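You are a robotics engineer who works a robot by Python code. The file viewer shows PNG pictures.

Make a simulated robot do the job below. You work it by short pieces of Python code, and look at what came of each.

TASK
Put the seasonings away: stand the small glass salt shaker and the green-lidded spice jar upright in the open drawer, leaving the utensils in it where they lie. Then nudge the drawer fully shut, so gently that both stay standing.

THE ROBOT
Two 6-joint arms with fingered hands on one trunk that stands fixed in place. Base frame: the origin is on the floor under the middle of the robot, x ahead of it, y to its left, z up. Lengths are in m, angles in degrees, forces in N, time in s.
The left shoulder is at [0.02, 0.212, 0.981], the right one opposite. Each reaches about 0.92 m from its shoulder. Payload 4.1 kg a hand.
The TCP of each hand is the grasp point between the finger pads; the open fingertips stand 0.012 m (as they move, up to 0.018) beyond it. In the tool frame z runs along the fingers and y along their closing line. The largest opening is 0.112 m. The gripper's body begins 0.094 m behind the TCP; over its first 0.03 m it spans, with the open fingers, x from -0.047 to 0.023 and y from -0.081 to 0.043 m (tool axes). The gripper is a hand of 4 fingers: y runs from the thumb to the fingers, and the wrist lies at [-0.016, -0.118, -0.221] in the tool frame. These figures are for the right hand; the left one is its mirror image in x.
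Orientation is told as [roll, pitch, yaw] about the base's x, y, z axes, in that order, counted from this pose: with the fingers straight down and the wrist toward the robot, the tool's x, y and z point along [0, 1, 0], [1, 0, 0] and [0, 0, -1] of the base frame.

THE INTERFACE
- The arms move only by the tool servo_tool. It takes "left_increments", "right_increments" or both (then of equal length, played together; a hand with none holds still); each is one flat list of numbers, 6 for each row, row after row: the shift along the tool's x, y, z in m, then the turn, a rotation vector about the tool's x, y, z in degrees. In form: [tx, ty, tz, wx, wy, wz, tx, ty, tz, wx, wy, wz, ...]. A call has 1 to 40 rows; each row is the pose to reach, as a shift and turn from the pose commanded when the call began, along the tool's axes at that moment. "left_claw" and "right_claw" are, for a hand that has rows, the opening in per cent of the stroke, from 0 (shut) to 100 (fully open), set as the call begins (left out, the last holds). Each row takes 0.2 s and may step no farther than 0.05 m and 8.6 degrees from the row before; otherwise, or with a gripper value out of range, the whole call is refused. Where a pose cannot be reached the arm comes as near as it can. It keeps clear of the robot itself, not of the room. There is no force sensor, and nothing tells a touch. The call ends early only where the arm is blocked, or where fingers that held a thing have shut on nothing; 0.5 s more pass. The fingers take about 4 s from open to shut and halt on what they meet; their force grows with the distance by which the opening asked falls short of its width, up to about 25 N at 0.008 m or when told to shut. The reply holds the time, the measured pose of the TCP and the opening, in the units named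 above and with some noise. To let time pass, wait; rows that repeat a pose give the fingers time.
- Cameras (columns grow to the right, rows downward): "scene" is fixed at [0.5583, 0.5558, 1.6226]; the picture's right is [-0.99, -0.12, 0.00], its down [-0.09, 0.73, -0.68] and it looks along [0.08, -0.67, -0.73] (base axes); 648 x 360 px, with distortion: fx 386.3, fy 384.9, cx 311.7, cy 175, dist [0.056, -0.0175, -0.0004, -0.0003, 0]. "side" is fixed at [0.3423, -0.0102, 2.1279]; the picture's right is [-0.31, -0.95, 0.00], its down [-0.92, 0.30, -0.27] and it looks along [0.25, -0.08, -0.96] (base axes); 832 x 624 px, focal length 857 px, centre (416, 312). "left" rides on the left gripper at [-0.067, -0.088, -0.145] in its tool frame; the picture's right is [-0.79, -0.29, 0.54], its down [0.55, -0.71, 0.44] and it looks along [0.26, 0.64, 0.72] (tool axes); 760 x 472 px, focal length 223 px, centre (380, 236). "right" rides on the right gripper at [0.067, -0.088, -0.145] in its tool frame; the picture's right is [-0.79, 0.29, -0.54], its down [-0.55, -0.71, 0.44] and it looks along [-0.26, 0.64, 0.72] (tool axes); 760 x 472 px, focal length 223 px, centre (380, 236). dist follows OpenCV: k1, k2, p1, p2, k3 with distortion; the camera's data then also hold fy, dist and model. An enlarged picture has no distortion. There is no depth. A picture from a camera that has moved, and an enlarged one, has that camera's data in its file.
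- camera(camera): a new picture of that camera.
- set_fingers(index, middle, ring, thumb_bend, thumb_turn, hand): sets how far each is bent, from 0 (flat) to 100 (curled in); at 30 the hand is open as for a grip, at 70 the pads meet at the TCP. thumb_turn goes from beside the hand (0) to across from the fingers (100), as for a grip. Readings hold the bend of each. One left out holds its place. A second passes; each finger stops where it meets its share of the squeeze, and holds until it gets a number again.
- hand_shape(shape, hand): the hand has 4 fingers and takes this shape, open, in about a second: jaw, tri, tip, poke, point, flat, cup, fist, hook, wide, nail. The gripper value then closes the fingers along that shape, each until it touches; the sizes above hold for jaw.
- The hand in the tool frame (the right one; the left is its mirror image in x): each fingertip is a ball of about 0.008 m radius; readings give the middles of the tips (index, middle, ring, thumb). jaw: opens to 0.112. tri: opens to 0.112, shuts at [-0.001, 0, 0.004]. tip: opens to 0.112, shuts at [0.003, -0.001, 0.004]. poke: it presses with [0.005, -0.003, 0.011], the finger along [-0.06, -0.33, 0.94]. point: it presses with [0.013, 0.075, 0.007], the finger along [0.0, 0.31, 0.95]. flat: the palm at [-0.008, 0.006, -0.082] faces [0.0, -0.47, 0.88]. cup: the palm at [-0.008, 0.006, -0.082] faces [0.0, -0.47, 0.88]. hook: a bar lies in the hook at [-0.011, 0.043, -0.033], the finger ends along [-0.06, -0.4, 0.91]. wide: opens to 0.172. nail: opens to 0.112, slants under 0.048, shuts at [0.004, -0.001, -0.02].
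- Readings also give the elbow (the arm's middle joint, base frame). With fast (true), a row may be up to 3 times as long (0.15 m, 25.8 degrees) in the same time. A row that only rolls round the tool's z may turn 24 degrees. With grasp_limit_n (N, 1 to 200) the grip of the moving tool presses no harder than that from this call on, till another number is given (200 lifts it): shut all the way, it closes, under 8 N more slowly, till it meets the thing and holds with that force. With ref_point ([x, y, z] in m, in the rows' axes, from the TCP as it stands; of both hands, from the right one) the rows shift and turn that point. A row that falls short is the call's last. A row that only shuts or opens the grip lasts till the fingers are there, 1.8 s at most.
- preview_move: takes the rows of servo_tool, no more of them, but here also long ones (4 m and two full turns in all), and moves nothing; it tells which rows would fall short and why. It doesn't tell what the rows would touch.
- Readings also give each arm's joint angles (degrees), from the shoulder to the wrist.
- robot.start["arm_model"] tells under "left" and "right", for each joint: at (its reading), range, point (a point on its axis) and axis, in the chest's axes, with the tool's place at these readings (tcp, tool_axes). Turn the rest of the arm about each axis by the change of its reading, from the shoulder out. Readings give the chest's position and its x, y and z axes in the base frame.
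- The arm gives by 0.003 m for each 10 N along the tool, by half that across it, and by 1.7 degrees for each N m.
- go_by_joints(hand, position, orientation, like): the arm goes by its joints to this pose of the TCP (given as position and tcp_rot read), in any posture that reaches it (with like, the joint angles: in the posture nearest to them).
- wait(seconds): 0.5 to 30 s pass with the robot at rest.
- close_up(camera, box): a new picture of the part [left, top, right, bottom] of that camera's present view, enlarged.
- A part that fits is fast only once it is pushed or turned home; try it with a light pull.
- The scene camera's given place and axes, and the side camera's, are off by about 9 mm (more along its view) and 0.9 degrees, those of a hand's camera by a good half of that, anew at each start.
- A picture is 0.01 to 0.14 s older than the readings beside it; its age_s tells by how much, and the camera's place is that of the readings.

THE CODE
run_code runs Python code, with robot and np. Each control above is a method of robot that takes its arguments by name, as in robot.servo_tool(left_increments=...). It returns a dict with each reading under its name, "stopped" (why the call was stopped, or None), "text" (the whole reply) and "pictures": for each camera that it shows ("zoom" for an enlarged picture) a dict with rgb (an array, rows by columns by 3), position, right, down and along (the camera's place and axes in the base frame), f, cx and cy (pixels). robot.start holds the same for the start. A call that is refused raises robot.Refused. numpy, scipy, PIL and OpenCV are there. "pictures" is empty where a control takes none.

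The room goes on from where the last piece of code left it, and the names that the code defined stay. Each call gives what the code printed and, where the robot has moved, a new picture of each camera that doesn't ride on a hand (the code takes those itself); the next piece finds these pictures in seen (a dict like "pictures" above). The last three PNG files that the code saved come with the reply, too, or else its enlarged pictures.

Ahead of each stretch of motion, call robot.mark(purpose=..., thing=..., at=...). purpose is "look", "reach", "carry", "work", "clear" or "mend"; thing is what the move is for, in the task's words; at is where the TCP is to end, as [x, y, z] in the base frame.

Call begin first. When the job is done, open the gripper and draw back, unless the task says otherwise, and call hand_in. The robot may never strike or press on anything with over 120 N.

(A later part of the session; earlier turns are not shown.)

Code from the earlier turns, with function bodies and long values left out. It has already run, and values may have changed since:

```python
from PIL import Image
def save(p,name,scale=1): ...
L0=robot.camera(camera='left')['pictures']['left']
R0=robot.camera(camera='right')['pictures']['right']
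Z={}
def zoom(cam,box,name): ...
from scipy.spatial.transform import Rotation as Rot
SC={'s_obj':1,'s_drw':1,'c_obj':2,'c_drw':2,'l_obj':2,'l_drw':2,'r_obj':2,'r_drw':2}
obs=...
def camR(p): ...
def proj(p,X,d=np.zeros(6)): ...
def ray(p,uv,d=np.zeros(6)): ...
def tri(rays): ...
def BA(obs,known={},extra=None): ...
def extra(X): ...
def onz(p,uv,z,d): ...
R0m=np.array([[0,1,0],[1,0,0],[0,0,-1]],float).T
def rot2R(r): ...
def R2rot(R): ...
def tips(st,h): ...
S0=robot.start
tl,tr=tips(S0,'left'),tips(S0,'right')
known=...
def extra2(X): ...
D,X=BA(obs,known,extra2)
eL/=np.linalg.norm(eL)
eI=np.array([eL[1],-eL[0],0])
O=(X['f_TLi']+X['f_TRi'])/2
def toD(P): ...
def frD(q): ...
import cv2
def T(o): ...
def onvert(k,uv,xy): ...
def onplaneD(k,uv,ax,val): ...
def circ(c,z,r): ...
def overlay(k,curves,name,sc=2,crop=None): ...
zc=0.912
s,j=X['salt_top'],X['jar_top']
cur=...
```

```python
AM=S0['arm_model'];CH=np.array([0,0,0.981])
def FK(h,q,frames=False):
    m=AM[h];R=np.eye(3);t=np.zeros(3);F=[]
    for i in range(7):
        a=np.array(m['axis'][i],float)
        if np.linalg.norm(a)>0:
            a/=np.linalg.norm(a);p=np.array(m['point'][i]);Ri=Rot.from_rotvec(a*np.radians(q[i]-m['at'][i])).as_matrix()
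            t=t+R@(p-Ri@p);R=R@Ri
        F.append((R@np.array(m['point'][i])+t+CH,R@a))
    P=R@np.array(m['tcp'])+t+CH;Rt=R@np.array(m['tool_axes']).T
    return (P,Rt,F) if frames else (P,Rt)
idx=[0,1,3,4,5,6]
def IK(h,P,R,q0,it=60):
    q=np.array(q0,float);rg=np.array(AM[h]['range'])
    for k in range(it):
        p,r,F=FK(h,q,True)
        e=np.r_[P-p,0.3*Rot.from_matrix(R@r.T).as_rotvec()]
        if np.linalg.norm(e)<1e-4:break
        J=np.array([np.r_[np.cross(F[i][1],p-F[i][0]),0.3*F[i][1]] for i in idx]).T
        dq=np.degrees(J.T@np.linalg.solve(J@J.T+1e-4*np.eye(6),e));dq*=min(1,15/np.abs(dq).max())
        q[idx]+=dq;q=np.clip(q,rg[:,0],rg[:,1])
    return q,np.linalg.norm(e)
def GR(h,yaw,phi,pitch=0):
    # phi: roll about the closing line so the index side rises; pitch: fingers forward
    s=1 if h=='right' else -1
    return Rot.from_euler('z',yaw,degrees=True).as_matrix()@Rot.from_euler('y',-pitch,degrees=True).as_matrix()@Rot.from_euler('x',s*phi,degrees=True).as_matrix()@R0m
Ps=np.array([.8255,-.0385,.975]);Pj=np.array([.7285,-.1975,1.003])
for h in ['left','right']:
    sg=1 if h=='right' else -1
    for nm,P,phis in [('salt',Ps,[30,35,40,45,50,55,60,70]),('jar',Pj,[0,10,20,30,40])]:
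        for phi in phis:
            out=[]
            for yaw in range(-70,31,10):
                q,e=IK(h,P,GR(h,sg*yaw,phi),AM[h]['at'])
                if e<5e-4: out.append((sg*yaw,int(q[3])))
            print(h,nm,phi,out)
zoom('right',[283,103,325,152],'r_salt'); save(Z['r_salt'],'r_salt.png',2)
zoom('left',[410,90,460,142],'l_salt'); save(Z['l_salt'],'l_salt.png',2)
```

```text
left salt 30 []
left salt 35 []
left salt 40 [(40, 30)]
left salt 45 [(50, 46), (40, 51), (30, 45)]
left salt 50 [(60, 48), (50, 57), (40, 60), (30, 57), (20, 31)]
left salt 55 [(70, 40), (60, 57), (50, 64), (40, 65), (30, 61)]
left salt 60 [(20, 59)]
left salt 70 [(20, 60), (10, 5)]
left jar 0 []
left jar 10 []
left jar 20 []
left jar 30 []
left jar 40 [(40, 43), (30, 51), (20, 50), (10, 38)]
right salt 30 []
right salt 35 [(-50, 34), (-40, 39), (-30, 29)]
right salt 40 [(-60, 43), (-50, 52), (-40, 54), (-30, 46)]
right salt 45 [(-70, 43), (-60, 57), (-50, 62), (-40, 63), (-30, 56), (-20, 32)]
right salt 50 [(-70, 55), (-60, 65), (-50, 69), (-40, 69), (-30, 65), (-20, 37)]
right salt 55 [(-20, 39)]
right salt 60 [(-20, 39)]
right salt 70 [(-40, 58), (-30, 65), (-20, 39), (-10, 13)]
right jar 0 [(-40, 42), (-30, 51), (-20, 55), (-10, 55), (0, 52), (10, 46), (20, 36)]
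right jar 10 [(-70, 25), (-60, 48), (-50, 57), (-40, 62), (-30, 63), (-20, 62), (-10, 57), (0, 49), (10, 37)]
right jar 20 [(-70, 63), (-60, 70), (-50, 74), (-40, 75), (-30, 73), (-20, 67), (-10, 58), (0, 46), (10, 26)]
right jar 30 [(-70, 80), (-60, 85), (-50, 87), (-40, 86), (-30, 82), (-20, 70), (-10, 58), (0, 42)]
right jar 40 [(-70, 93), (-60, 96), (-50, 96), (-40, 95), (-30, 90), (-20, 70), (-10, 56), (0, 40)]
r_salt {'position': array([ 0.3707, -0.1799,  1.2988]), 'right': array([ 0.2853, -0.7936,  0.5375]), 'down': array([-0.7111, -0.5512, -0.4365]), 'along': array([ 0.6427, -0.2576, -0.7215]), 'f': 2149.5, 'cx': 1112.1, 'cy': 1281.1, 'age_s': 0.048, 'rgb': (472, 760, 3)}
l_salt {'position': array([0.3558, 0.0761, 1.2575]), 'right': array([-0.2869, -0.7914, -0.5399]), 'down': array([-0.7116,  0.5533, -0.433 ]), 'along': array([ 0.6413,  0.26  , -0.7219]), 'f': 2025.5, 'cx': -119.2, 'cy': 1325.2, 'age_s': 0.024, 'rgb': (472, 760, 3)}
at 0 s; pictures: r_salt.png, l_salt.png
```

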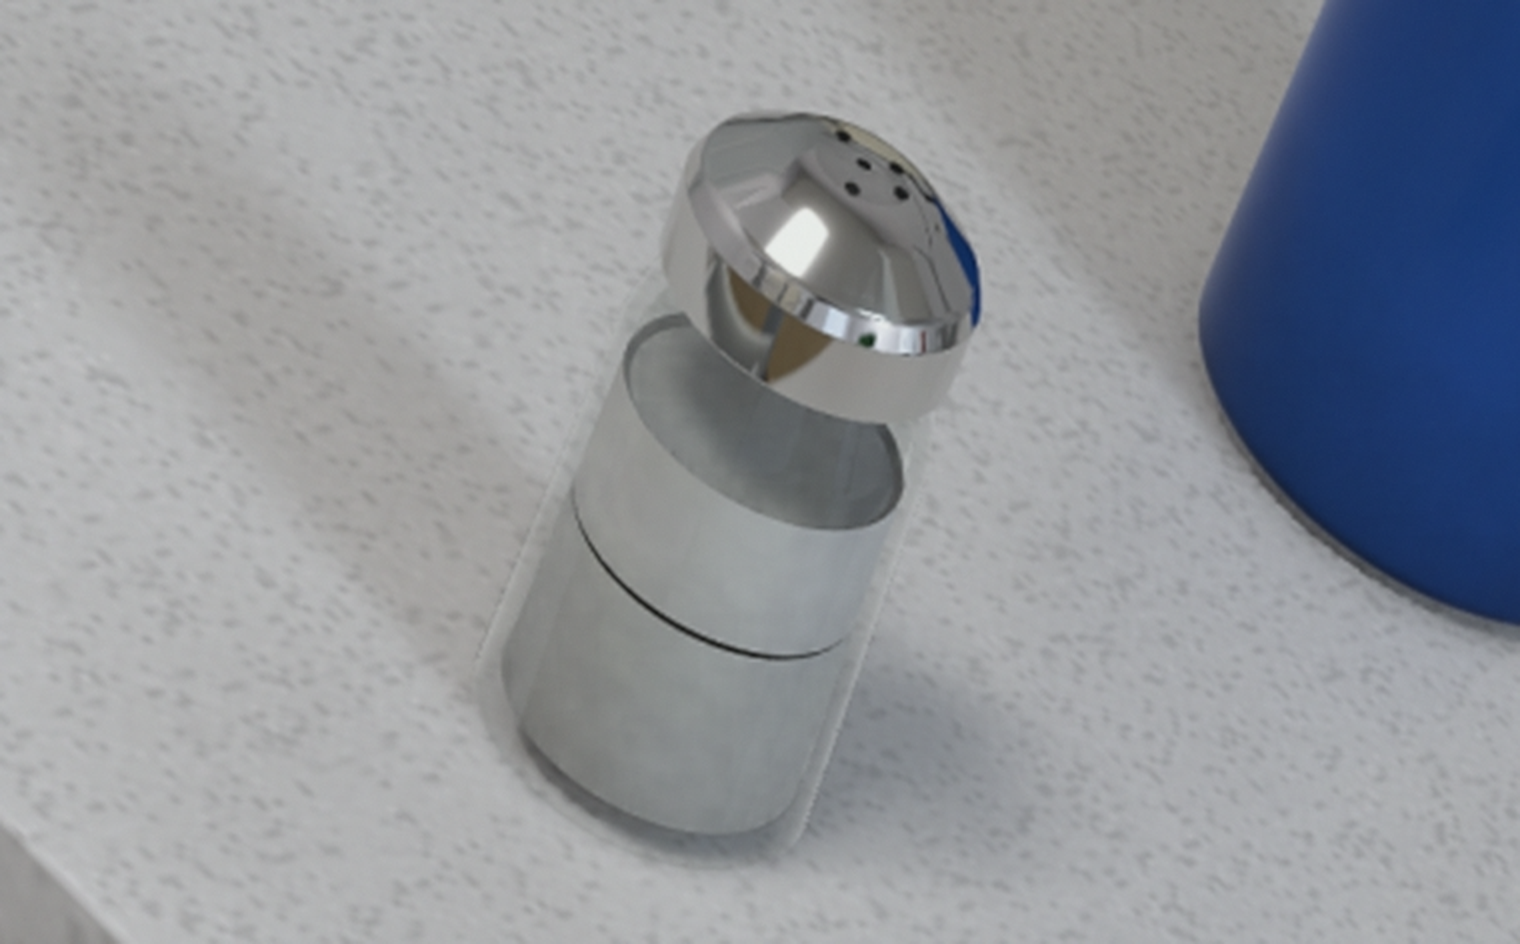

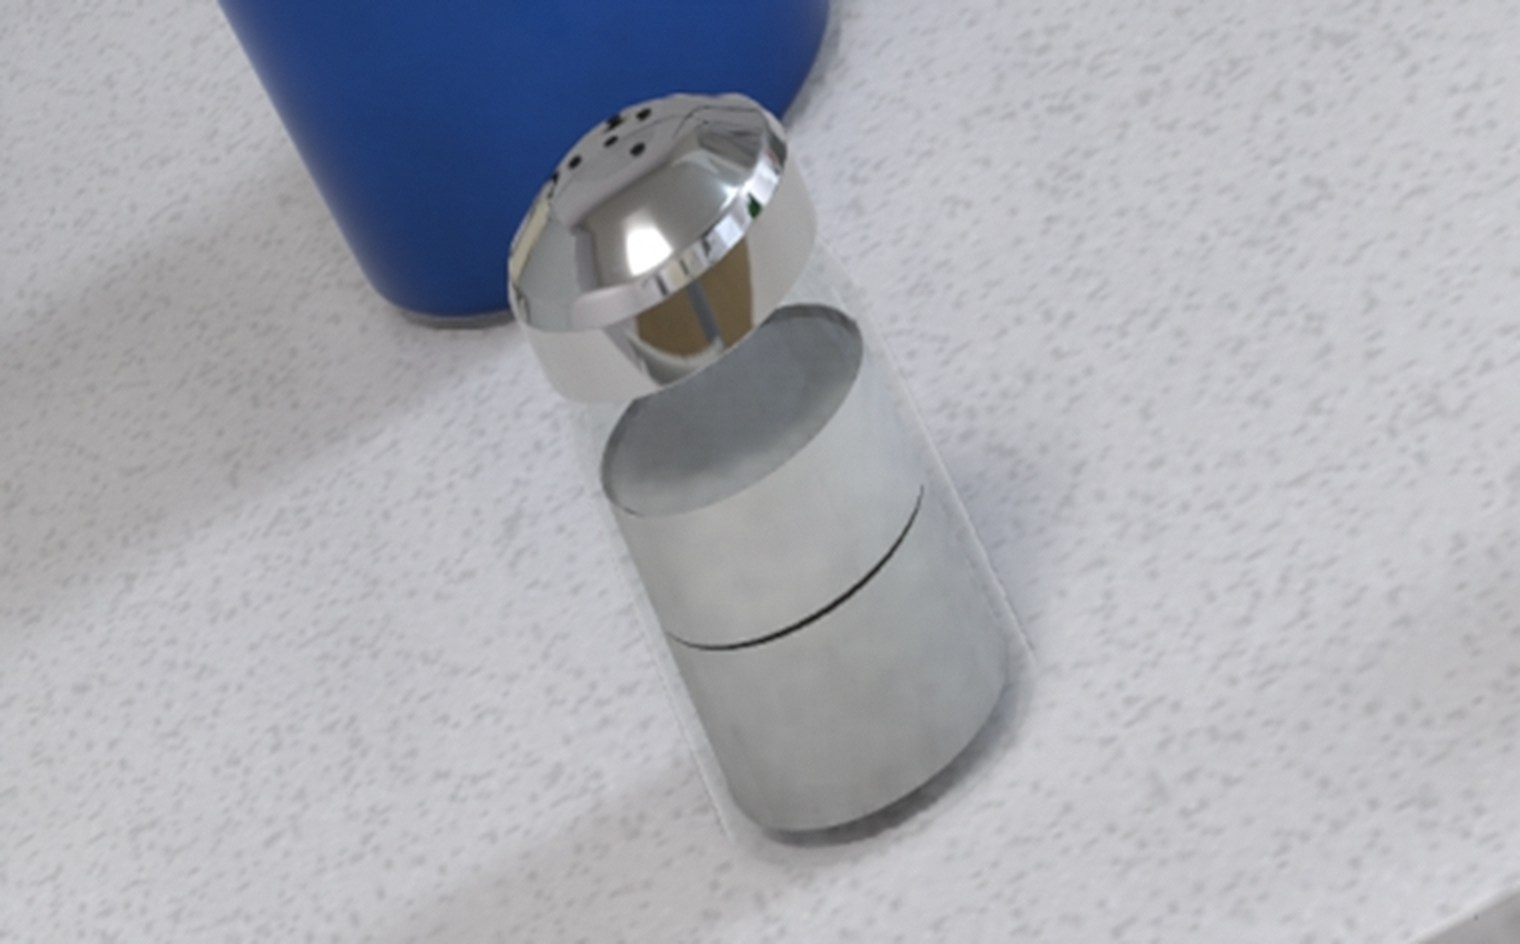

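```python
from scipy.spatial.transform import Slerp
from scipy.ndimage import gaussian_filter1d
CMD={h:(np.array(S0[h+'_position'],float),R0m.copy()) for h in ['left','right']}
ST=S0
def path(start,wps,v=0.2,w=35,blend=0.02,nmin=4):
    # waypoints (P,R) -> rounded path with eased speed, one pose per 0.2 s
    W=[start]+list(wps);d=[0]
    for a,b in zip(W[:-1],W[1:]):
        d.append(d[-1]+max(np.linalg.norm(b[0]-a[0]),np.degrees(Rot.from_matrix(b[1]@a[1].T).magnitude())*v/w,1e-5))
    d=np.array(d);N=600;s=np.linspace(0,d[-1],N)
    P=np.c_[[np.interp(s,d,[p[0][i] for p in W]) for i in range(3)]].T
    if len(W)>2 and blend>0:
        ext=np.r_[2*P[0]-P[:0:-1],P,2*P[-1]-P[-2::-1]]
        P=gaussian_filter1d(ext,min(blend/d[-1]*N,N/5),axis=0)[N-1:2*N-1]
    sl=Slerp(d,Rot.from_matrix([p[1] for p in W]))
    n=max(nmin,int(np.ceil(d[-1]/(v*0.2)))+3)
    sp=np.minimum(1,np.minimum(np.arange(n)+.6,np.arange(n)[::-1]+.4)/3.0);u=np.cumsum(sp)/sp.sum()*d[-1];u=np.minimum(u,d[-1])
    return [(np.array([np.interp(x,s,P[:,i]) for i in range(3)]),sl(x).as_matrix()) for x in u]
def rows(h,poses):
    P0,Q0=CMD[h]
    return [float(x) for P,R in poses for x in np.r_[Q0.T@(P-P0),np.degrees(Rot.from_matrix(Q0.T@R).as_rotvec())]]
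def show(r,h):
    print(h,'stopped',r['stopped'],'t',r['clock'],'pos',r[h+'_position'],'err mm',(np.array(r[h+'_position'])-CMD[h][0])*1000,'roterr',np.degrees(Rot.from_matrix(rot2R(r[h+'_tcp_rot'])@CMD[h][1].T).as_rotvec()))
    print('  w',r[h+'_gripper_width'],'bend',r[h+'_bend'],'tips',r[h+'_fingertips'],'q',r[h+'_joint angles'])
def go(h,poses,claw=None,**kw):
    global ST
    a={h+'_increments':rows(h,poses)}
    if claw is not None:a[h+'_claw']=claw
    r=robot.servo_tool(**a,**kw);CMD[h]=poses[-1];ST=r;show(r,h)
    if r['stopped']:print(r['text'])
    return r
def simq(h,poses,q,pr=2):
    for i,(P,R) in enumerate(poses):
        q,e=IK(h,P,R,q)
        if i%pr==0 or i==len(poses)-1 or e>5e-4:print(i,P,toD(P),np.round(q[idx]),round(e,4))
    return q
mug=T({'s_full':(331,104),'r_obj':(846,120),'l_obj':(232,361)});print('mug',mug)
Rs=GR('left',40,48);Rp=GR('left',35,48)
Ps=np.array([.8255,-.0385,.972])-Rs@np.array([0.001,0,.008])
pre=Ps-Rs[:,2]*.06
p1=path(CMD['left'],[(pre,Rs)]);p2=path(p1[-1],[(Ps,Rs)],v=.06)
Pp=frD([.155,.048,.625+.061])-Rp@np.array([0.001,0,.008])
p3=path(p2[-1],[(Ps+[0,0,.045],Rs),(frD([.15,0.0,1.02]),Rp),(Pp+[0,0,.17],Rp),(Pp+[0,0,.025],Rp)],v=.15)
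q=simq('left',p1+p2+p3,AM['left']['at'])
print(robot.preview_move(left_increments=rows('left',(p1+p2+p3)[::-2][::-1]))['text'])
```

```text
mug (array([ 0.9866, -0.0772,  1.004 ]), array([ 0.4911, -0.1244,  1.004 ]), array([0.541 , 0.7825, 1.2212]))
0 [0.4474 0.1396 1.1115] [-0.0848 -0.0454  1.1115] [-36.   4. 114. -49.  50.  59.] 0.0001
2 [0.4968 0.1197 1.0982] [-0.032  -0.0527  1.0982] [-32.  10. 111. -53.  42.  68.] 0.0
4 [0.5674 0.0911 1.0791] [ 0.0435 -0.0632  1.0791] [-27.  18. 107. -61.  33.  86.] 0.0
6 [0.6381 0.0625 1.0601] [ 0.119  -0.0737  1.0601] [-23.  28. 101. -74.  27. 107.] 0.0
8 [0.7087 0.034  1.0411] [ 0.1944 -0.0842  1.0411] [-21.  38.  91. -87.  23. 129.] 0.0
10 [0.7723 0.0083 1.024 ] [ 0.2623 -0.0937  1.024 ] [-19.  49.  78. -93.  23. 143.] 0.0001
12 [ 0.7934 -0.0003  1.0182] [ 0.285  -0.0968  1.0182] [-19.  53.  73. -92.  23. 146.] 0.0001
14 [ 0.797  -0.0045  1.0133] [ 0.2894 -0.1     1.0133] [-20.  54.  71. -92.  23. 145.] 0.0001
16 [ 0.8059 -0.0151  1.0008] [ 0.3006 -0.1082  1.0008] [-20.  57.  68. -91.  24. 144.] 0.0
18 [ 0.8154 -0.0265  0.9875] [ 0.3127 -0.1169  0.9875] [-20.  61.  63. -88.  24. 142.] 0.0
20 [ 0.8215 -0.0337  0.979 ] [ 0.3203 -0.1224  0.979 ] [-21.  63.  60. -86.  24. 140.] 0.0
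22 [ 0.822  -0.0343  0.9839] [ 0.321  -0.1229  0.9839] [-21.  63.  59. -84.  25. 138.] 0.0
24 [ 0.816  -0.0273  1.0163] [ 0.3134 -0.1175  1.0163] [-22.  61.  58. -77.  26. 130.] 0.0
26 [0.7818 0.0132 1.0222] [ 0.2704 -0.0866  1.0222] [-18.  50.  78. -97.  21. 149.] 0.0001
28 [0.7433 0.0588 1.0213] [ 0.222  -0.0517  1.0213] [ -12.   41.   91. -119.   17.  167.] 0.0
29 [0.7241 0.0815 1.0209] [ 0.1978 -0.0343  1.0209] [  -9.   37.   96. -130.   15.  172.] 0.0191
30 [0.7053 0.104  1.0198] [ 0.1741 -0.0171  1.0198] [  -5.   34.   99. -141.   12.  172.] 0.0639
31 [0.6917 0.1232 1.0121] [ 0.1562 -0.0018  1.0121] [  -1.   32.  101. -154.   10.  172.] 0.1213
32 [0.689  0.1354 0.9903] [0.1506 0.0093 0.9903] [   2.   33.   99. -164.    9.  172.] 0.1635
33 [0.691  0.1446 0.9625] [0.1504 0.0187 0.9625] [   4.   35.   97. -164.    7.  172.] 0.1584
34 [0.6935 0.1535 0.9341] [0.1506 0.028  0.9341] [   7.   37.   93. -164.    5.  172.] 0.1563
35 [0.6959 0.1624 0.9058] [0.1507 0.0372 0.9058] [   8.   40.   88. -164.    2.  172.] 0.1579
36 [0.6981 0.1706 0.8773] [0.1509 0.0457 0.8773] [   9.   43.   85. -164.    1.  172.] 0.1598
37 [0.6994 0.1753 0.8482] [0.151  0.0505 0.8482] [  10.   46.   82. -164.    0.  172.] 0.1629
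38 [0.6996 0.1761 0.8185] [0.151  0.0514 0.8185] [  11.   49.   80. -164.    0.  172.] 0.1678
39 [0.6996 0.1761 0.7887] [0.151  0.0515 0.7887] [  12.   52.   77. -164.   -0.  172.] 0.1731
40 [0.6996 0.1761 0.7589] [0.151  0.0515 0.7589] [  13.   55.   74. -164.   -0.  172.] 0.1781
41 [0.6996 0.1761 0.735 ] [0.151  0.0515 0.735 ] [  13.   58.   72. -164.   -0.  172.] 0.1817
42 [0.6996 0.1761 0.7211] [0.151  0.0515 0.7211] [  14.   59.   70. -164.   -1.  172.] 0.1835
43 [0.6996 0.1761 0.7171] [0.151  0.0515 0.7171] [  14.   60.   70. -164.   -1.  172.] 0.184
left hand would fall short: row 16, 17, 18, 19, 20, 21, 22 (row 16: joint 6 at its end (1 is at the shoulder); short by 0.046 m and 2.0 degrees; another posture of the arm reaches the last pose)
left fingertips at the last pose, as now bent (base frame): [[0.758, 0.204, 0.723], [0.75, 0.217, 0.706], [0.74, 0.232, 0.691], [0.649, 0.139, 0.715]]
at 0 s; pictures: scene, side
```

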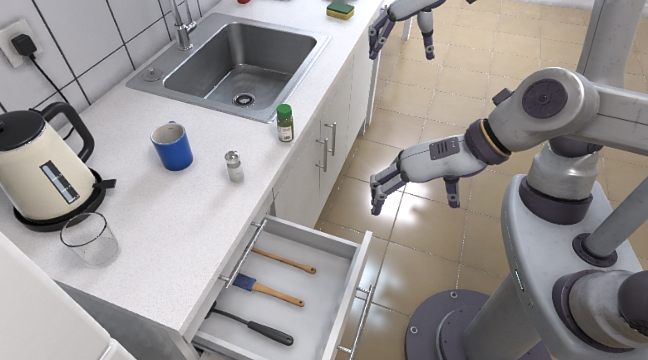

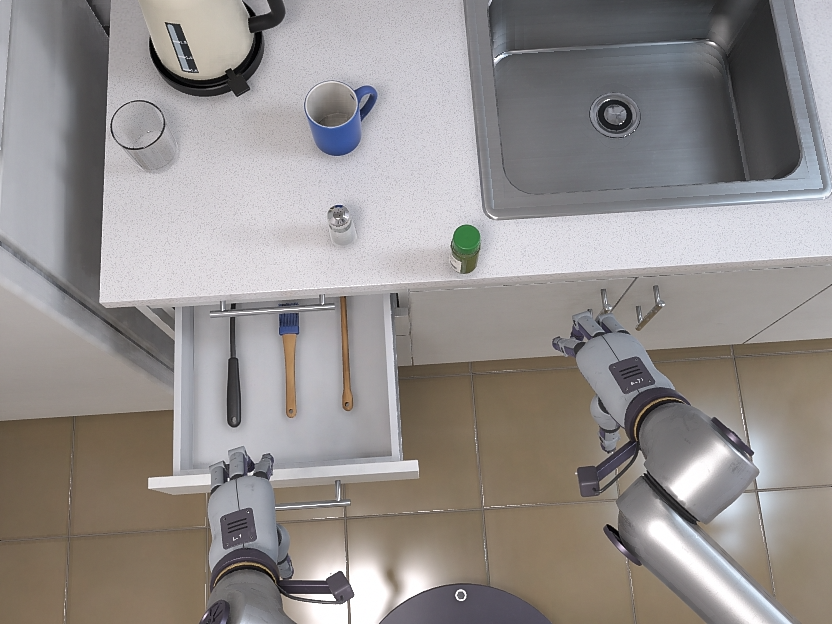

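```python
def IKc(h,P,R):
    q=np.array(AM[h]['at'],float)
    for p,r in path(CMD[h],[(P,R)],v=.4,w=70): q,e=IK(h,p,r,q,25)
    return q,e
for h in ['left','right']:
  sg=1 if h=='left' else -1
  for phi in [42,48]:
    for nm,P in [('salt',np.array([.8255,-.0385,.972])),('above',frD([.15,-.05,1.0])),('mid',frD([.15,-.05,.84])),('in',frD([.15,-.05,.686])),('aboveL',frD([.15,.05,1.0])),('inL',frD([.15,.05,.686]))]:
        o=[]
        for yaw in [10,20,30,40,50,60,70,80]:
            R=GR(h,sg*yaw,phi);q,e=IKc(h,P-R[:,2]*.008,R)
            if e<5e-4:o.append(f"{sg*yaw}:{q[3]:.0f},{q[4]:.0f},{q[5]:.0f},{q[6]:.0f}")
        print(h,phi,nm,' | '.join(o))
```

```text
left 42 salt 30:40,-45,30,88 | 40:46,-64,33,114 | 50:41,-68,43,123
left 42 above 10:83,7,16,23 | 30:105,-132,12,171 | 40:108,-120,25,169 | 50:109,-110,36,171
left 42 mid 
left 42 in 
left 42 aboveL 10:69,19,30,5 | 20:82,0,15,31 | 40:103,-125,14,166 | 50:106,-116,26,167 | 60:106,-107,38,169 | 70:103,-99,48,171
left 42 inL 10:89,-51,-25,60
left 48 salt 20:31,-14,28,56 | 30:56,-67,16,114 | 40:60,-87,24,140 | 50:57,-87,35,147 | 60:48,-82,47,147
left 48 above 10:80,28,18,5
left 48 mid 10:103,-38,-22,63
left 48 in 
left 48 aboveL 10:68,32,31,-3 | 20:79,23,16,11
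left 48 inL 10:89,-57,-31,68
right 42 salt -20:29,-12,35,47 | -30:52,-45,22,87 | -40:61,-72,25,120 | -50:60,-79,35,133 | -60:54,-77,46,138 | -70:36,-72,59,136
right 42 above -10:93,-102,3,137 | -20:96,-112,13,155 | -30:97,-108,25,160 | -40:97,-101,35,163 | -50:93,-93,46,165 | -60:87,-85,56,166 | -70:78,-78,66,166 | -80:66,-72,76,166
right 42 mid 
right 42 in 
right 42 aboveL -10:70,-50,16,92 | -20:77,-81,20,130 | -30:77,-85,30,142 | -40:73,-83,41,148 | -50:66,-78,52,150 | -60:53,-72,63,149
right 42 inL 
right 48 salt -20:37,-4,27,44 | -30:64,-70,10,114 | -40:69,-98,18,148 | -50:69,-98,29,155 | -60:65,-93,41,157 | -70:55,-86,52,156
right 48 above 
right 48 mid 
right 48 in 
right 48 aboveL -10:79,-101,4,143 | -20:82,-111,14,160 | -30:83,-106,26,164 | -40:81,-98,37,165 | -50:75,-90,48,165 | -60:65,-82,59,164 | -70:47,-75,71,159
right 48 inL
at 0 s; pictures: none, as the robot has not moved
```

```python
for h in ['left','right']:
  sg=1 if h=='left' else -1
  for phi in [42,48,54,60]:
    for nm,P in [('salt',np.array([.8255,-.0385,.972])),('saltup',np.array([.8255,-.0385,1.0])),('above',frD([.15,0,1.0])),('in',frD([.16,-.05,.686])),('inL',frD([.16,.05,.686]))]:
        o=[]
        for yaw in [0,10,20,30,40,50,60]:
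            R=GR(h,sg*yaw,phi);got=[]
            for seed in ([-10,55,0,60,90,-30,-40],[-10,55,0,60,-90,-30,120],[-10,55,0,60,0,-30,40]):
                q,e=IK(h,P-R[:,2]*.008,R,seed,40)
                if e<5e-4 and q[5]<0 and not any(np.abs(q-g).max()<3 for g in got):
                    got.append(q);o.append(f"{sg*yaw}:{q[3]:.0f},{q[4]:.0f},{q[5]:.0f},{q[6]:.0f}")
        print(h,phi,nm,' | '.join(o))
```

```text
left 42 salt 
left 42 saltup 
left 42 above 0:81,-135,-30,147 | 10:92,-125,-16,144 | 30:87,158,-9,-125 | 40:83,121,-19,-79 | 50:82,108,-31,-58 | 60:80,103,-42,-46
left 42 in 0:89,-55,-25,62 | 10:92,-26,-25,45 | 20:92,-3,-28,32 | 30:92,17,-32,24 | 40:90,33,-36,17 | 50:87,48,-41,13 | 60:82,61,-46,9
left 42 inL 0:79,-87,-27,86 | 10:87,-53,-24,63 | 20:89,-23,-24,44 | 30:89,1,-26,30 | 40:88,21,-30,20 | 50:86,38,-35,14 | 60:83,52,-41,9
left 48 salt 30:32,160,-27,-119 | 40:30,139,-32,-93 | 50:24,128,-42,-78
left 48 saltup 30:26,162,-32,-121 | 40:25,143,-36,-98 | 50:17,132,-46,-84
left 48 above 0:84,-122,-32,138 | 10:96,-101,-18,124 | 20:100,-43,-5,78 | 40:86,108,-13,-63 | 50:87,94,-26,-41 | 60:85,93,-39,-32
left 48 in 0:88,-61,-30,70 | 10:93,-35,-31,54 | 20:95,-13,-35,43 | 30:95,6,-39,36 | 40:94,22,-43,31 | 50:91,37,-47,27 | 60:86,51,-51,23
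left 48 inL 0:76,-90,-33,91 | 10:86,-59,-30,70 | 20:90,-32,-30,54 | 30:92,-10,-33,42 | 40:92,9,-37,34 | 50:90,26,-41,28 | 60:87,41,-46,23
left 54 salt 40:39,132,-23,-81 | 50:35,117,-34,-62 | 60:26,113,-46,-55
left 54 saltup 40:37,137,-26,-87 | 50:32,122,-36,-68 | 60:21,117,-48,-61
left 54 above 0:86,-112,-35,132 | 10:98,-87,-22,114 | 20:102,-44,-13,82 | 40:90,78,-12,-27 | 50:92,76,-25,-18 | 60:90,80,-37,-15
left 54 in 0:86,-66,-36,75 | 10:93,-41,-37,60 | 20:96,-20,-41,50 | 30:98,-3,-46,44 | 40:97,13,-50,40 | 50:94,28,-53,37 | 60:89,43,-56,34
left 54 inL 0:72,-92,-39,96 | 10:84,-64,-35,76 | 20:91,-39,-37,61 | 30:94,-18,-40,50 | 40:95,0,-44,43 | 50:94,17,-48,39 | 60:90,32,-52,35
left 60 salt 10:37,-130,-27,170 | 20:60,-67,-6,114 | 40:44,119,-16,-65 | 50:42,103,-28,-44 | 60:35,101,-41,-38
left 60 saltup 20:59,-95,-7,141 | 40:43,127,-18,-72 | 50:40,109,-30,-51 | 60:33,105,-42,-44
left 60 above 0:88,-104,-38,127 | 10:99,-79,-28,109 | 20:105,-44,-21,84 | 30:102,-2,-16,51 | 40:98,37,-19,19 | 50:97,55,-28,7 | 60:96,66,-39,3
left 60 in 0:84,-70,-41,81 | 10:92,-46,-43,66 | 20:97,-26,-47,56 | 30:99,-9,-52,51 | 40:99,7,-57,48 | 50:96,22,-60,46 | 60:91,36,-62,43
left 60 inL 0:68,-94,-45,100 | 10:82,-68,-41,81 | 20:90,-44,-42,66 | 30:94,-24,-46,57 | 40:96,-6,-51,51 | 50:95,10,-55,47 | 60:92,25,-58,44
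right 42 salt -30:33,164,-32,-129 | -40:33,145,-35,-105 | -50:29,132,-43,-88 | -60:18,126,-54,-79
right 42 saltup -40:28,148,-40,-109 | -50:23,136,-47,-93
right 42 above -20:64,143,-22,-102 | -30:62,126,-31,-78 | -40:59,117,-41,-63 | -50:53,114,-52,-55 | -60:44,114,-64,-51
right 42 in 0:80,-29,-19,51 | -10:79,2,-20,31 | -20:77,27,-23,15 | -30:75,46,-28,5 | -40:72,60,-35,-0 | -50:67,72,-42,-4 | -60:60,83,-49,-7
right 42 inL 0:59,-28,-8,57 | -20:48,85,-12,-42 | -30:48,83,-23,-32 | -40:45,88,-33,-30 | -50:37,96,-43,-31 | -60:21,104,-54,-36
right 48 salt -40:43,142,-25,-97 | -50:40,125,-34,-75 | -60:33,117,-45,-64
right 48 saltup -40:40,146,-28,-101 | -50:36,129,-36,-80 | -60:29,121,-47,-69
right 48 above 0:80,-117,-11,149 | -20:69,140,-14,-96 | -30:67,116,-24,-65 | -40:65,108,-35,-50 | -50:60,106,-47,-42 | -60:52,107,-59,-38
right 48 in 0:81,-37,-26,60 | -10:83,-11,-27,45 | -20:82,11,-30,33 | -30:80,30,-34,24 | -40:77,46,-39,17 | -50:72,61,-44,11 | -60:64,74,-51,6
right 48 inL 0:62,-37,-16,68 | -10:59,6,-13,35 | -20:55,43,-16,5 | -30:54,61,-24,-5 | -40:50,73,-33,-10 | -50:43,84,-42,-15 | -60:30,94,-51,-20
right 54 salt -20:58,-127,-13,164 | -40:49,137,-16,-88 | -50:47,114,-27,-60 | -60:42,107,-38,-48
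right 54 saltup -40:47,142,-18,-94 | -50:44,120,-28,-67 | -60:40,111,-40,-54
right 54 above 0:85,-81,-13,118 | -20:73,133,-6,-86 | -30:71,101,-19,-46 | -40:70,95,-32,-33 | -50:66,96,-44,-28 | -60:59,99,-55,-26
right 54 in 0:81,-43,-32,67 | -10:85,-19,-34,53 | -20:85,1,-37,44 | -30:84,19,-41,37 | -40:80,35,-45,31 | -50:75,51,-49,25 | -60:68,65,-53,19
right 54 inL 0:63,-42,-23,75 | -10:64,-10,-22,52 | -20:62,18,-24,33 | -30:59,41,-29,19 | -40:54,58,-35,9 | -50:47,72,-43,1 | -60:35,84,-51,-7
right 60 salt -10:43,-124,-31,162 | -20:65,-80,-12,123 | -40:52,124,-9,-72 | -50:52,98,-22,-40 | -60:49,94,-35,-31
right 60 saltup -20:63,-97,-12,140 | -40:52,134,-10,-82 | -50:50,106,-23,-49 | -60:47,99,-36,-37
right 60 above 0:86,-67,-18,107 | -10:85,-16,-10,66 | -20:73,95,-3,-43 | -30:76,76,-18,-16 | -40:75,80,-31,-13 | -50:71,85,-43,-12 | -60:65,90,-54,-13
right 60 in 0:80,-48,-38,72 | -10:85,-25,-41,60 | -20:87,-6,-44,52 | -30:86,11,-48,46 | -40:83,27,-51,41 | -50:77,43,-54,36 | -60:70,57,-57,30
right 60 inL 0:62,-46,-29,80 | -10:66,-18,-30,61 | -20:66,6,-32,47 | -30:63,27,-35,35 | -40:58,45,-40,25 | -50:50,61,-45,15 | -60:38,75,-52,6
at 0 s; pictures: none, as the robot has not moved
```

```python
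def seg(a,b,r,n=5): return [np.r_[np.array(a)+(np.array(b)-np.array(a))*t,r] for t in np.linspace(0,1,n)]
def handS(h,half=.064):
    S=[]
    for x,z in [(.012,.004),(-.011,.004),(-.036,0)]:
        S+=seg([x,half,z+(.005 if half<.06 else 0)],[x,.066-(.064-half)*.4,z-.04],.010)+seg([x,.066-(.064-half)*.4,z-.04],[x,.036,z-.075],.012)
    S+=seg([0,-half,.004],[.003,-.055,-.055],.012)+seg([.003,-.055,-.055],[.003,-.045,-.10],.02)
    for x in [.004,-.014,-.032]: S+=seg([x,.03,-.085],[x,-.045,-.13],.021,7)
    S+=seg([-.016,-.07,-.157],[-.016,-.118,-.221],.048)+[np.array([.07,-.093,-.152,.025])]
    S=np.array(S)
    if h=='left':S[:,0]*=-1
    return S
def armS(h,q,half=.064):
    P,R,F=FK(h,q,True);S=handS(h,half);S[:,:3]=P+S[:,:3]@R.T
    w=F[4][0]+F[4][1]*((F[5][0]-F[4][0])@F[4][1])
    return np.r_[S,np.array(seg(F[3][0],F[4][0],.06)+seg(F[4][0],w,.05,8))]
jD,sD,mD=toD(X['jar_top']),toD(X['salt_top']),mug[1]
BOX={'counter':([.243,-2,.875],[.9,.239,.911]),'cab':([.281,-2,0],[.9,.239,.9]),'tophandle':([.236,-.1,.8],[.29,.1,.814]),
'front':([-.017,-.216,.59],[0,.216,.733]),'fwall':([0,-.186,.6],[.013,.186,.703]),'wallL':([0,.173,.6],[.3,.187,.703]),'wallR':([0,-.187,.6],[.3,-.173,.703]),'floor':([0,-.18,.6],[.3,.18,.642]),
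'handle':([-.062,-.1,.657],[-.017,.1,.67]),'fridge':([.1,.31,0],[.9,1,1.8]),
'jar':([jD[0]-.021,jD[1]-.021,.91],[jD[0]+.021,jD[1]+.021,1.012]),'salt':([sD[0]-.017,sD[1]-.017,.91],[sD[0]+.017,sD[1]+.017,.997]),'mug':([mD[0]-.04,mD[1]-.07,.91],[mD[0]+.04,mD[1]+.04,1.005])}
def clear(S,n=3):
    c=toD(S[:,:3]);o=[]
    for k,(a,b) in BOX.items():
        d=np.linalg.norm(np.maximum(0,np.maximum(np.array(a)-c,c-np.array(b))),axis=1)-S[:,3];o.append((int(d.min()*1000),k))
    return sorted(o)[:n]
def dist2(A,B): return int(1000*(np.linalg.norm(A[:,None,:3]-B[None,:,:3],axis=2)-A[:,None,3]-B[None,:,3]).min())
def simq(h,poses,q,pr=2,half=.045,other=None):
    for i,(P,R) in enumerate(poses):
        q,e=IK(h,P,R,q)
        if i%pr==0 or i==len(poses)-1 or e>5e-4:
            S=armS(h,q,half);print(i,toD(P),np.round(q[idx]),round(e,4),clear(S),'' if other is None else dist2(S,other))
    return q
RS=armS('right',AM['right']['at'])
Rs=GR('left',45,52);Rp=GR('left',45,52)
Ps=np.array([.8255,-.0385,.974])-Rs@np.array([0.001,0,.008])
pre=Ps-Rs[:,2]*.10+[-.02,0,.01]
qpre,e=IK('left',pre,Rs,[-10,55,0,60,110,-30,-60]);print(pre,qpre,e)
q0=np.array(AM['left']['at'])
for t in np.linspace(0,1,11):
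    q=q0+(qpre-q0)*t;P,R=FK('left',q);S=armS('left',q);print(P,np.round(R2rot(R)),clear(S),dist2(S,RS))
p2=path((pre,Rs),[(Ps-Rs[:,2]*.05,Rs),(Ps,Rs)],v=.07)
Pp=frD([.165,.048,.625+.063])-Rp@np.array([0.001,0,.008])
p3=path(p2[-1],[(Ps+[-.005,0,.04],Rs),(frD([.15,0.02,1.02]),Rp),(Pp+[0,0,.17]-eI*.012,Rp),(Pp+[0,0,.05],Rp),(Pp,Rp)],v=.15)
q=simq('left',p2+p3,qpre,other=RS)
# check of the sphere model against the side picture
im=cv2.resize(Z['s_full']['rgb'].astype(np.uint8),None,fx=1.5,fy=1.5)
for h in ['left','right']:
    for s_ in armS(h,AM[h]['at']):
        uv=proj(Z['s_full'],s_[:3],D['s'])*1.5;r=1.5*857*s_[3]/((s_[:3]-Z['s_full']['position'])@Z['s_full']['along'])
        cv2.circle(im,tuple(int(a) for a in uv),int(r),(255,0,0),1)
Image.fromarray(im).save('m.png')
```

```text
[0.7458 0.0212 1.0513] [-18.642   44.8484   0.      63.1954 115.9773 -27.9008 -62.6482] 1.5620904454317166e-05
[0.4411 0.1434 1.1133] [-0.  0. -0.] [(319, 'fridge'), (324, 'counter'), (350, 'salt')] 203
[0.4492 0.0896 1.0999] [-11.   3.  -7.] [(299, 'counter'), (315, 'jar'), (319, 'salt')] 190
[0.4667 0.0379 1.1018] [-23.   2. -12.] [(267, 'jar'), (272, 'counter'), (291, 'salt')] 180
[ 0.4953 -0.0052  1.1146] [-33.  -4. -13.] [(228, 'jar'), (251, 'counter'), (257, 'salt')] 174
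[ 0.5342 -0.0348  1.1323] [-43. -10. -10.] [(202, 'jar'), (226, 'salt'), (239, 'counter')] 170
[ 0.5806 -0.0482  1.1481] [-50. -15.  -2.] [(191, 'jar'), (200, 'salt'), (234, 'counter')] 164
[ 0.6295 -0.0457  1.1556] [-57. -18.   9.] [(178, 'salt'), (197, 'jar'), (230, 'counter')] 160
[ 0.6752 -0.0308  1.15  ] [-60. -17.  20.] [(154, 'salt'), (178, 'jar'), (218, 'counter')] 181
[ 0.7122 -0.0096  1.1292] [-61. -14.  31.] [(130, 'salt'), (158, 'jar'), (192, 'counter')] 214
[0.7363 0.0102 1.0946] [-58.  -8.  39.] [(110, 'salt'), (147, 'jar'), (152, 'counter')] 218
[0.7457 0.0212 1.0513] [-52.  -0.  45.] [(90, 'salt'), (101, 'counter'), (117, 'cab')] 226
0 [ 0.2355 -0.0881  1.0497] [-19.  45.  63. 116. -28. -63.] 0.0 [(76, 'salt'), (97, 'counter'), (114, 'cab')] 225
2 [ 0.2498 -0.0923  1.0388] [-18.  48.  59. 117. -28. -64.] 0.0 [(60, 'salt'), (86, 'counter'), (99, 'cab')] 224
4 [ 0.2701 -0.0984  1.0231] [-18.  53.  54. 119. -28. -66.] 0.0 [(42, 'salt'), (70, 'counter'), (81, 'cab')] 223
6 [ 0.2896 -0.106   1.0072] [-18.  58.  47. 121. -29. -69.] 0.0 [(27, 'salt'), (54, 'counter'), (65, 'cab')] 219
8 [ 0.3079 -0.1158  0.9911] [-18.  63.  40. 124. -30. -72.] 0.0 [(12, 'salt'), (38, 'counter'), (49, 'cab')] 210
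10 [ 0.3193 -0.1224  0.9808] [-18.  66.  35. 127. -31. -75.] 0.0 [(9, 'salt'), (28, 'counter'), (39, 'cab')] 206
12 [ 0.3196 -0.1231  0.9853] [-18.  66.  34. 128. -31. -76.] 0.0001 [(9, 'salt'), (32, 'counter'), (43, 'cab')] 205
14 [ 0.3073 -0.1164  1.0148] [-18.  62.  38. 128. -32. -77.] 0.0 [(17, 'salt'), (62, 'counter'), (73, 'cab')] 208
16 [ 0.266  -0.0811  1.0198] [-16.  52.  56. 119. -26. -66.] 0.0 [(54, 'salt'), (67, 'counter'), (78, 'cab')] 239
18 [ 0.2215 -0.0423  1.0199] [-14.  43.  69. 109. -22. -57.] 0.0 [(68, 'counter'), (92, 'cab'), (100, 'salt')] 270
20 [ 0.1772 -0.0037  1.0197] [-11.  36.  80. 101. -18. -49.] 0.0 [(86, 'counter'), (120, 'cab'), (154, 'salt')] 308
22 [0.1506 0.0239 0.9961] [ -9.  33.  88.  84. -16. -33.] 0.0 [(88, 'counter'), (124, 'cab'), (159, 'tophandle')] 340
24 [0.149  0.0359 0.9394] [ -8.  38.  93.  54. -20.  -2.] 0.0 [(56, 'counter'), (95, 'cab'), (113, 'tophandle')] 345
26 [0.1486 0.047  0.8815] [ -7.  44.  98.  34. -27.  19.] 0.0 [(48, 'counter'), (73, 'tophandle'), (86, 'cab')] 349
28 [0.1522 0.0509 0.8231] [ -4.  51.  99.  23. -33.  29.] 0.0 [(39, 'tophandle'), (63, 'counter'), (83, 'cab')] 363
30 [0.1579 0.0509 0.7644] [ -2.  59.  97.  18. -38.  34.] 0.0 [(43, 'tophandle'), (60, 'wallL'), (67, 'front')] 377
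32 [0.1601 0.0509 0.7114] [ -0.  66.  94.  13. -42.  37.] 0.0 [(15, 'front'), (27, 'floor'), (32, 'wallL')] 392
34 [0.1601 0.0509 0.6937] [  0.  68.  92.  12. -43.  37.] 0.0 [(-2, 'front'), (10, 'floor'), (26, 'fwall')] 398
at 0 s; pictures: m.png
```

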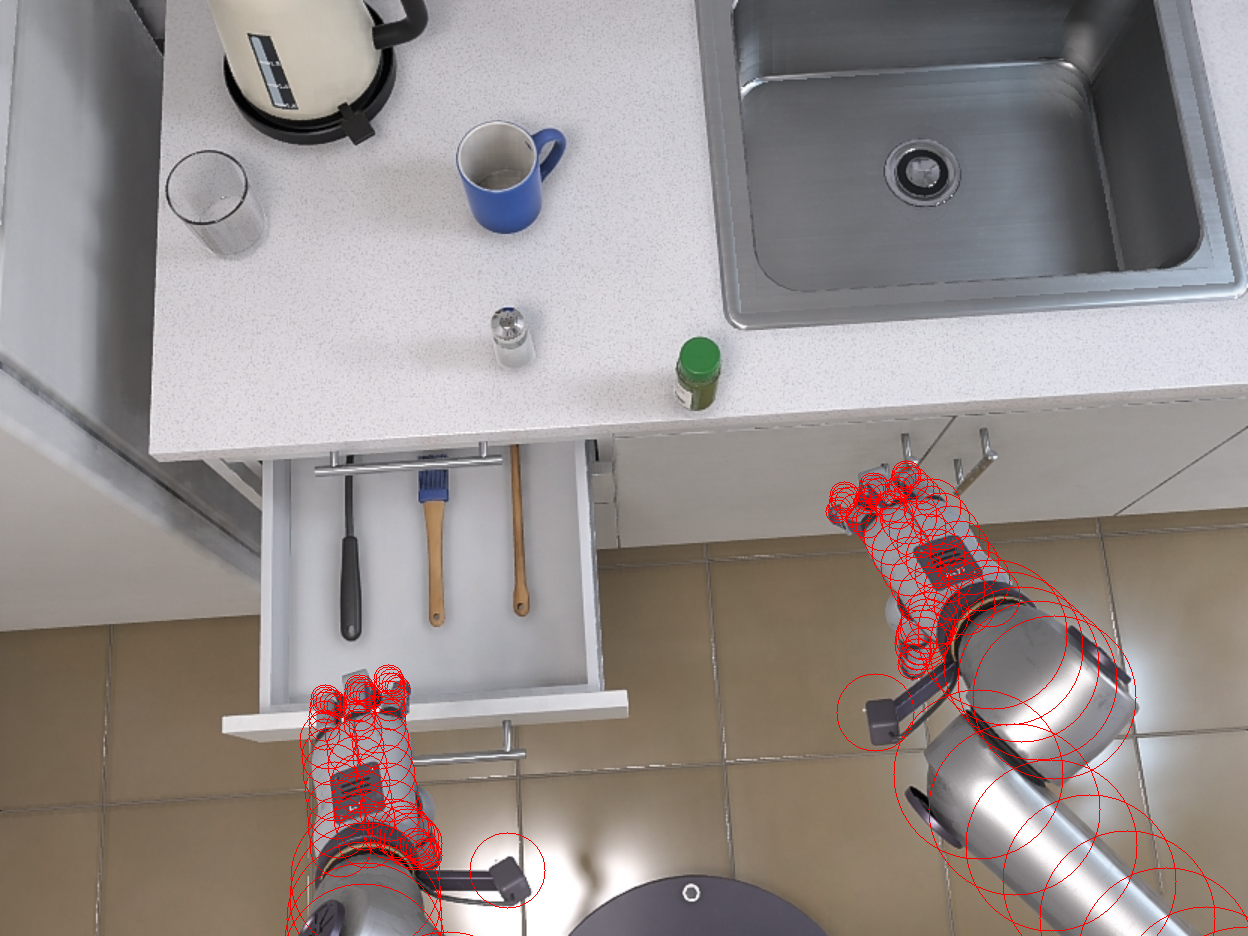

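```python
for phi in [46,48,50,52]:
    for yaw in [35,40,45]:
        R=GR('left',yaw,phi);P=np.array([.8255,-.0385,.976])-R@np.array([0.001,0,.008])
        q,e=IK('left',P,R,qpre);q2,e2=IK('left',P+[-.003,0,.02],R,q);print('grasp',phi,yaw,np.round(q[idx]),round(e,4),np.round(q2[3]),round(e2,4))
for phi in [48,50]:
  for I in [.17,.185,.2]:
    for yaw in [10,20,30,45]:
        R=GR('left',yaw,phi);P=frD([I,.048,.625+.065])-R@np.array([0.001,0,.008])
        q,e=IK('left',P,R,[0,68,0,92,12,-43,37]);print(phi,I,yaw,np.round(q[idx]),round(e,4),clear(armS('left',q,.04),5))
```

```text
grasp 46 35 [ -14.   70.   26.  151.  -34. -108.] 0.0001 24.0 0.0
grasp 46 40 [-16.  70.  24. 142. -37. -98.] 0.0 23.0 0.0
grasp 46 45 [-18.  72.  21. 136. -42. -90.] 0.0 19.0 0.0001
grasp 48 35 [ -14.   68.   31.  150.  -30. -105.] 0.0 29.0 0.0
grasp 48 40 [-16.  68.  29. 140. -33. -94.] 0.0 28.0 0.0
grasp 48 45 [-18.  69.  27. 133. -38. -85.] 0.0001 25.0 0.0
grasp 50 35 [ -14.   67.   34.  149.  -26. -103.] 0.0 33.0 0.0
grasp 50 40 [-16.  67.  33. 138. -30. -90.] 0.0 32.0 0.0
grasp 50 45 [-18.  68.  31. 130. -34. -81.] 0.0 30.0 0.0
grasp 52 35 [ -13.   66.   37.  148.  -22. -101.] 0.0 37.0 0.0
grasp 52 40 [-16.  66.  36. 136. -26. -86.] 0.0 35.0 0.0
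grasp 52 45 [-18.  67.  34. 127. -31. -76.] 0.0 33.0 0.0
48 0.17 10 [ 13.  68.  84. -61. -29.  72.] 0.0001 [(13, 'floor'), (19, 'wallL'), (28, 'front'), (46, 'fwall'), (57, 'cab')]
48 0.17 20 [  8.  67.  88. -33. -29.  55.] 0.0001 [(13, 'floor'), (19, 'front'), (21, 'wallL'), (41, 'fwall'), (62, 'cab')]
48 0.17 30 [  4.  66.  90.  -9. -31.  42.] 0.0 [(13, 'floor'), (14, 'front'), (26, 'wallL'), (39, 'fwall'), (65, 'cab')]
48 0.17 45 [ -1.  67.  89.  20. -37.  29.] 0.0001 [(11, 'front'), (13, 'floor'), (34, 'wallL'), (38, 'fwall'), (72, 'cab')]
48 0.185 10 [ 13.  70.  80. -64. -27.  77.] 0.0 [(13, 'floor'), (19, 'wallL'), (35, 'front'), (42, 'cab'), (48, 'tophandle')]
48 0.185 20 [  8.  68.  85. -34. -27.  57.] 0.0 [(13, 'floor'), (21, 'wallL'), (28, 'front'), (46, 'fwall'), (47, 'cab')]
48 0.185 30 [  4.  68.  86.  -9. -29.  42.] 0.0 [(13, 'floor'), (22, 'front'), (26, 'wallL'), (43, 'fwall'), (50, 'cab')]
48 0.185 45 [ -1.  68.  85.  22. -34.  27.] 0.0 [(13, 'floor'), (18, 'front'), (34, 'wallL'), (41, 'fwall'), (57, 'cab')]
48 0.2 10 [ 12.  72.  75. -69. -26.  82.] 0.0 [(13, 'floor'), (19, 'wallL'), (27, 'cab'), (30, 'front'), (39, 'tophandle')]
48 0.2 20 [  8.  70.  80. -36. -25.  60.] 0.0 [(13, 'floor'), (21, 'wallL'), (32, 'cab'), (36, 'front'), (46, 'tophandle')]
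48 0.2 30 [  4.  69.  82.  -9. -26.  43.] 0.0 [(14, 'floor'), (26, 'wallL'), (30, 'front'), (35, 'cab'), (49, 'fwall')]
48 0.2 45 [ -1.  70.  80.  24. -31.  25.] 0.0 [(13, 'floor'), (27, 'front'), (34, 'wallL'), (42, 'cab'), (45, 'fwall')]
50 0.17 10 [ 14.  69.  84. -62. -31.  74.] 0.0001 [(13, 'floor'), (16, 'wallL'), (22, 'front'), (41, 'fwall'), (57, 'cab')]
50 0.17 20 [  9.  67.  89. -35. -31.  57.] 0.0 [(13, 'floor'), (14, 'front'), (18, 'wallL'), (36, 'fwall'), (62, 'cab')]
50 0.17 30 [  5.  67.  91. -12. -34.  45.] 0.0 [(9, 'front'), (13, 'floor'), (24, 'wallL'), (34, 'fwall'), (65, 'cab')]
50 0.17 45 [ -0.  68.  90.  16. -39.  33.] 0.0 [(6, 'front'), (13, 'floor'), (33, 'fwall'), (34, 'wallL'), (71, 'handle')]
50 0.185 10 [ 13.  71.  79. -66. -29.  79.] 0.0 [(13, 'floor'), (16, 'wallL'), (29, 'front'), (42, 'cab'), (49, 'fwall')]
50 0.185 20 [  9.  69.  85. -37. -29.  60.] 0.0 [(13, 'floor'), (18, 'wallL'), (22, 'front'), (41, 'fwall'), (47, 'cab')]
50 0.185 30 [  5.  68.  87. -12. -31.  46.] 0.0 [(13, 'floor'), (17, 'front'), (24, 'wallL'), (37, 'fwall'), (50, 'cab')]
50 0.185 45 [ -1.  69.  86.  18. -36.  32.] 0.0 [(12, 'front'), (13, 'floor'), (34, 'wallL'), (35, 'fwall'), (57, 'cab')]
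50 0.2 10 [ 13.  73.  75. -70. -28.  84.] 0.0 [(13, 'floor'), (16, 'wallL'), (23, 'front'), (27, 'cab'), (42, 'tophandle')]
50 0.2 20 [  8.  70.  81. -39. -27.  63.] 0.0 [(13, 'floor'), (18, 'wallL'), (30, 'front'), (32, 'cab'), (49, 'fwall')]
50 0.2 30 [  4.  70.  82. -12. -28.  47.] 0.0 [(13, 'floor'), (24, 'front'), (24, 'wallL'), (35, 'cab'), (43, 'fwall')]
50 0.2 45 [ -1.  70.  81.  20. -33.  30.] 0.0 [(13, 'floor'), (21, 'front'), (34, 'wallL'), (40, 'fwall'), (42, 'cab')]
at 0 s; pictures: none, as the robot has not moved
```

```python
Rs=GR('left',42,49)
Ps=np.array([.8255,-.0385,.976])-Rs@np.array([0.001,0,.008])
pre=Ps-Rs[:,2]*.09+[-.012,0,.005]
qpre,e=IK('left',pre,Rs,qpre);print(pre,qpre,e)
robot.mark(purpose='reach',thing='small glass salt shaker',at=[float(x) for x in Ps])
r=robot.hand_shape(shape='tri',hand='left');show(r,'left')
r=robot.go_by_joints(hand='left',position=[float(x) for x in pre],orientation=[float(x) for x in R2rot(Rs)],like=[float(x) for x in qpre])
CMD['left']=(pre,Rs);ST=r;show(r,'left');print(r['text'])
L1=robot.camera(camera='left')['pictures']['left'];Z['l_1']=L1
cur=[circ(s,.911,.0205),circ(s,.988,.0165),circ(s,.976,.0165),circ(j,.911,.021),circ(j,1.011,.019)]
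overlay('l_1',cur,'l1.png')
```

```text
[0.7644 0.016  1.046 ] [-16.7058  48.7586   0.      55.518  128.683  -28.7815 -79.6206] 1.8151478227684408e-06
left stopped None t 0.9 pos [0.4403, 0.1425, 1.1134] err mm [0. 0. 0.] roterr [0.  0.1 0. ]
  w 0.1119 bend [30.0, 30.0, 89.0, 30.0, 97.0] tips [[-0.0117, 0.063, 0.0045], [0.0113, 0.0642, 0.0046], [0.0272, -0.0171, -0.0369], [-0.0003, -0.0635, 0.0021]] q [-36.2, 3.2, 0.0, 114.1, -48.1, 50.8, 57.1]
left stopped None t 5.3 pos [0.7647, 0.0171, 1.0449] err mm [ 0.2509  1.1234 -1.1485] roterr [0.0742 0.067  0.2   ]
  w 0.1119 bend [30.0, 30.0, 94.0, 30.0, 97.0] tips [[-0.0117, 0.063, 0.0045], [0.0113, 0.0642, 0.0046], [0.0268, -0.0215, -0.0451], [-0.0003, -0.0635, 0.0021]] q [-16.8, 48.8, 0.0, 55.4, 128.4, -29.1, -79.3]
clock: 5.3
left_position: [0.7647, 0.0171, 1.0449]
left_tcp_rot: [-48.9, 0.0, 42.2]
left_gripper_width: 0.1119
left_shape: tri
left_bend: [30.0, 30.0, 94.0, 30.0, 97.0]
left_fingertips: [[-0.0117, 0.063, 0.0045], [0.0113, 0.0642, 0.0046], [0.0268, -0.0215, -0.0451], [-0.0003, -0.0635, 0.0021]]
left_joint angles: [-16.8, 48.8, 0.0, 55.4, 128.4, -29.1, -79.3]
left_elbow: [0.3118, 0.2036, 1.2156]
right_position: [0.4598, -0.2455, 1.1553]
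right_tcp_rot: [0.0, 0.0, -0.1]
right_gripper_width: 0.1116
right_shape: jaw
right_bend: [30.0, 30.0, 30.0, 30.0, 97.0]
right_fingertips: [[0.0123, 0.0627, 0.0039], [-0.0112, 0.0637, 0.005], [-0.0347, 0.0638, -0.0002], [-0.0006, -0.0639, 0.002]]
right_joint angles: [-23.8, 0.7, 0.0, 100.8, -37.3, 54.5, 32.7]
right_elbow: [0.0606, -0.3245, 1.3347]
chest position: [0.0006, -0.0009, 0.9806]
chest axes: [[1.0, 0.0, 0.0], [0.0, 1.0, 0.0], [0.0, 0.0, 1.0]]
at 5 s; pictures: scene, side, l1.png
```

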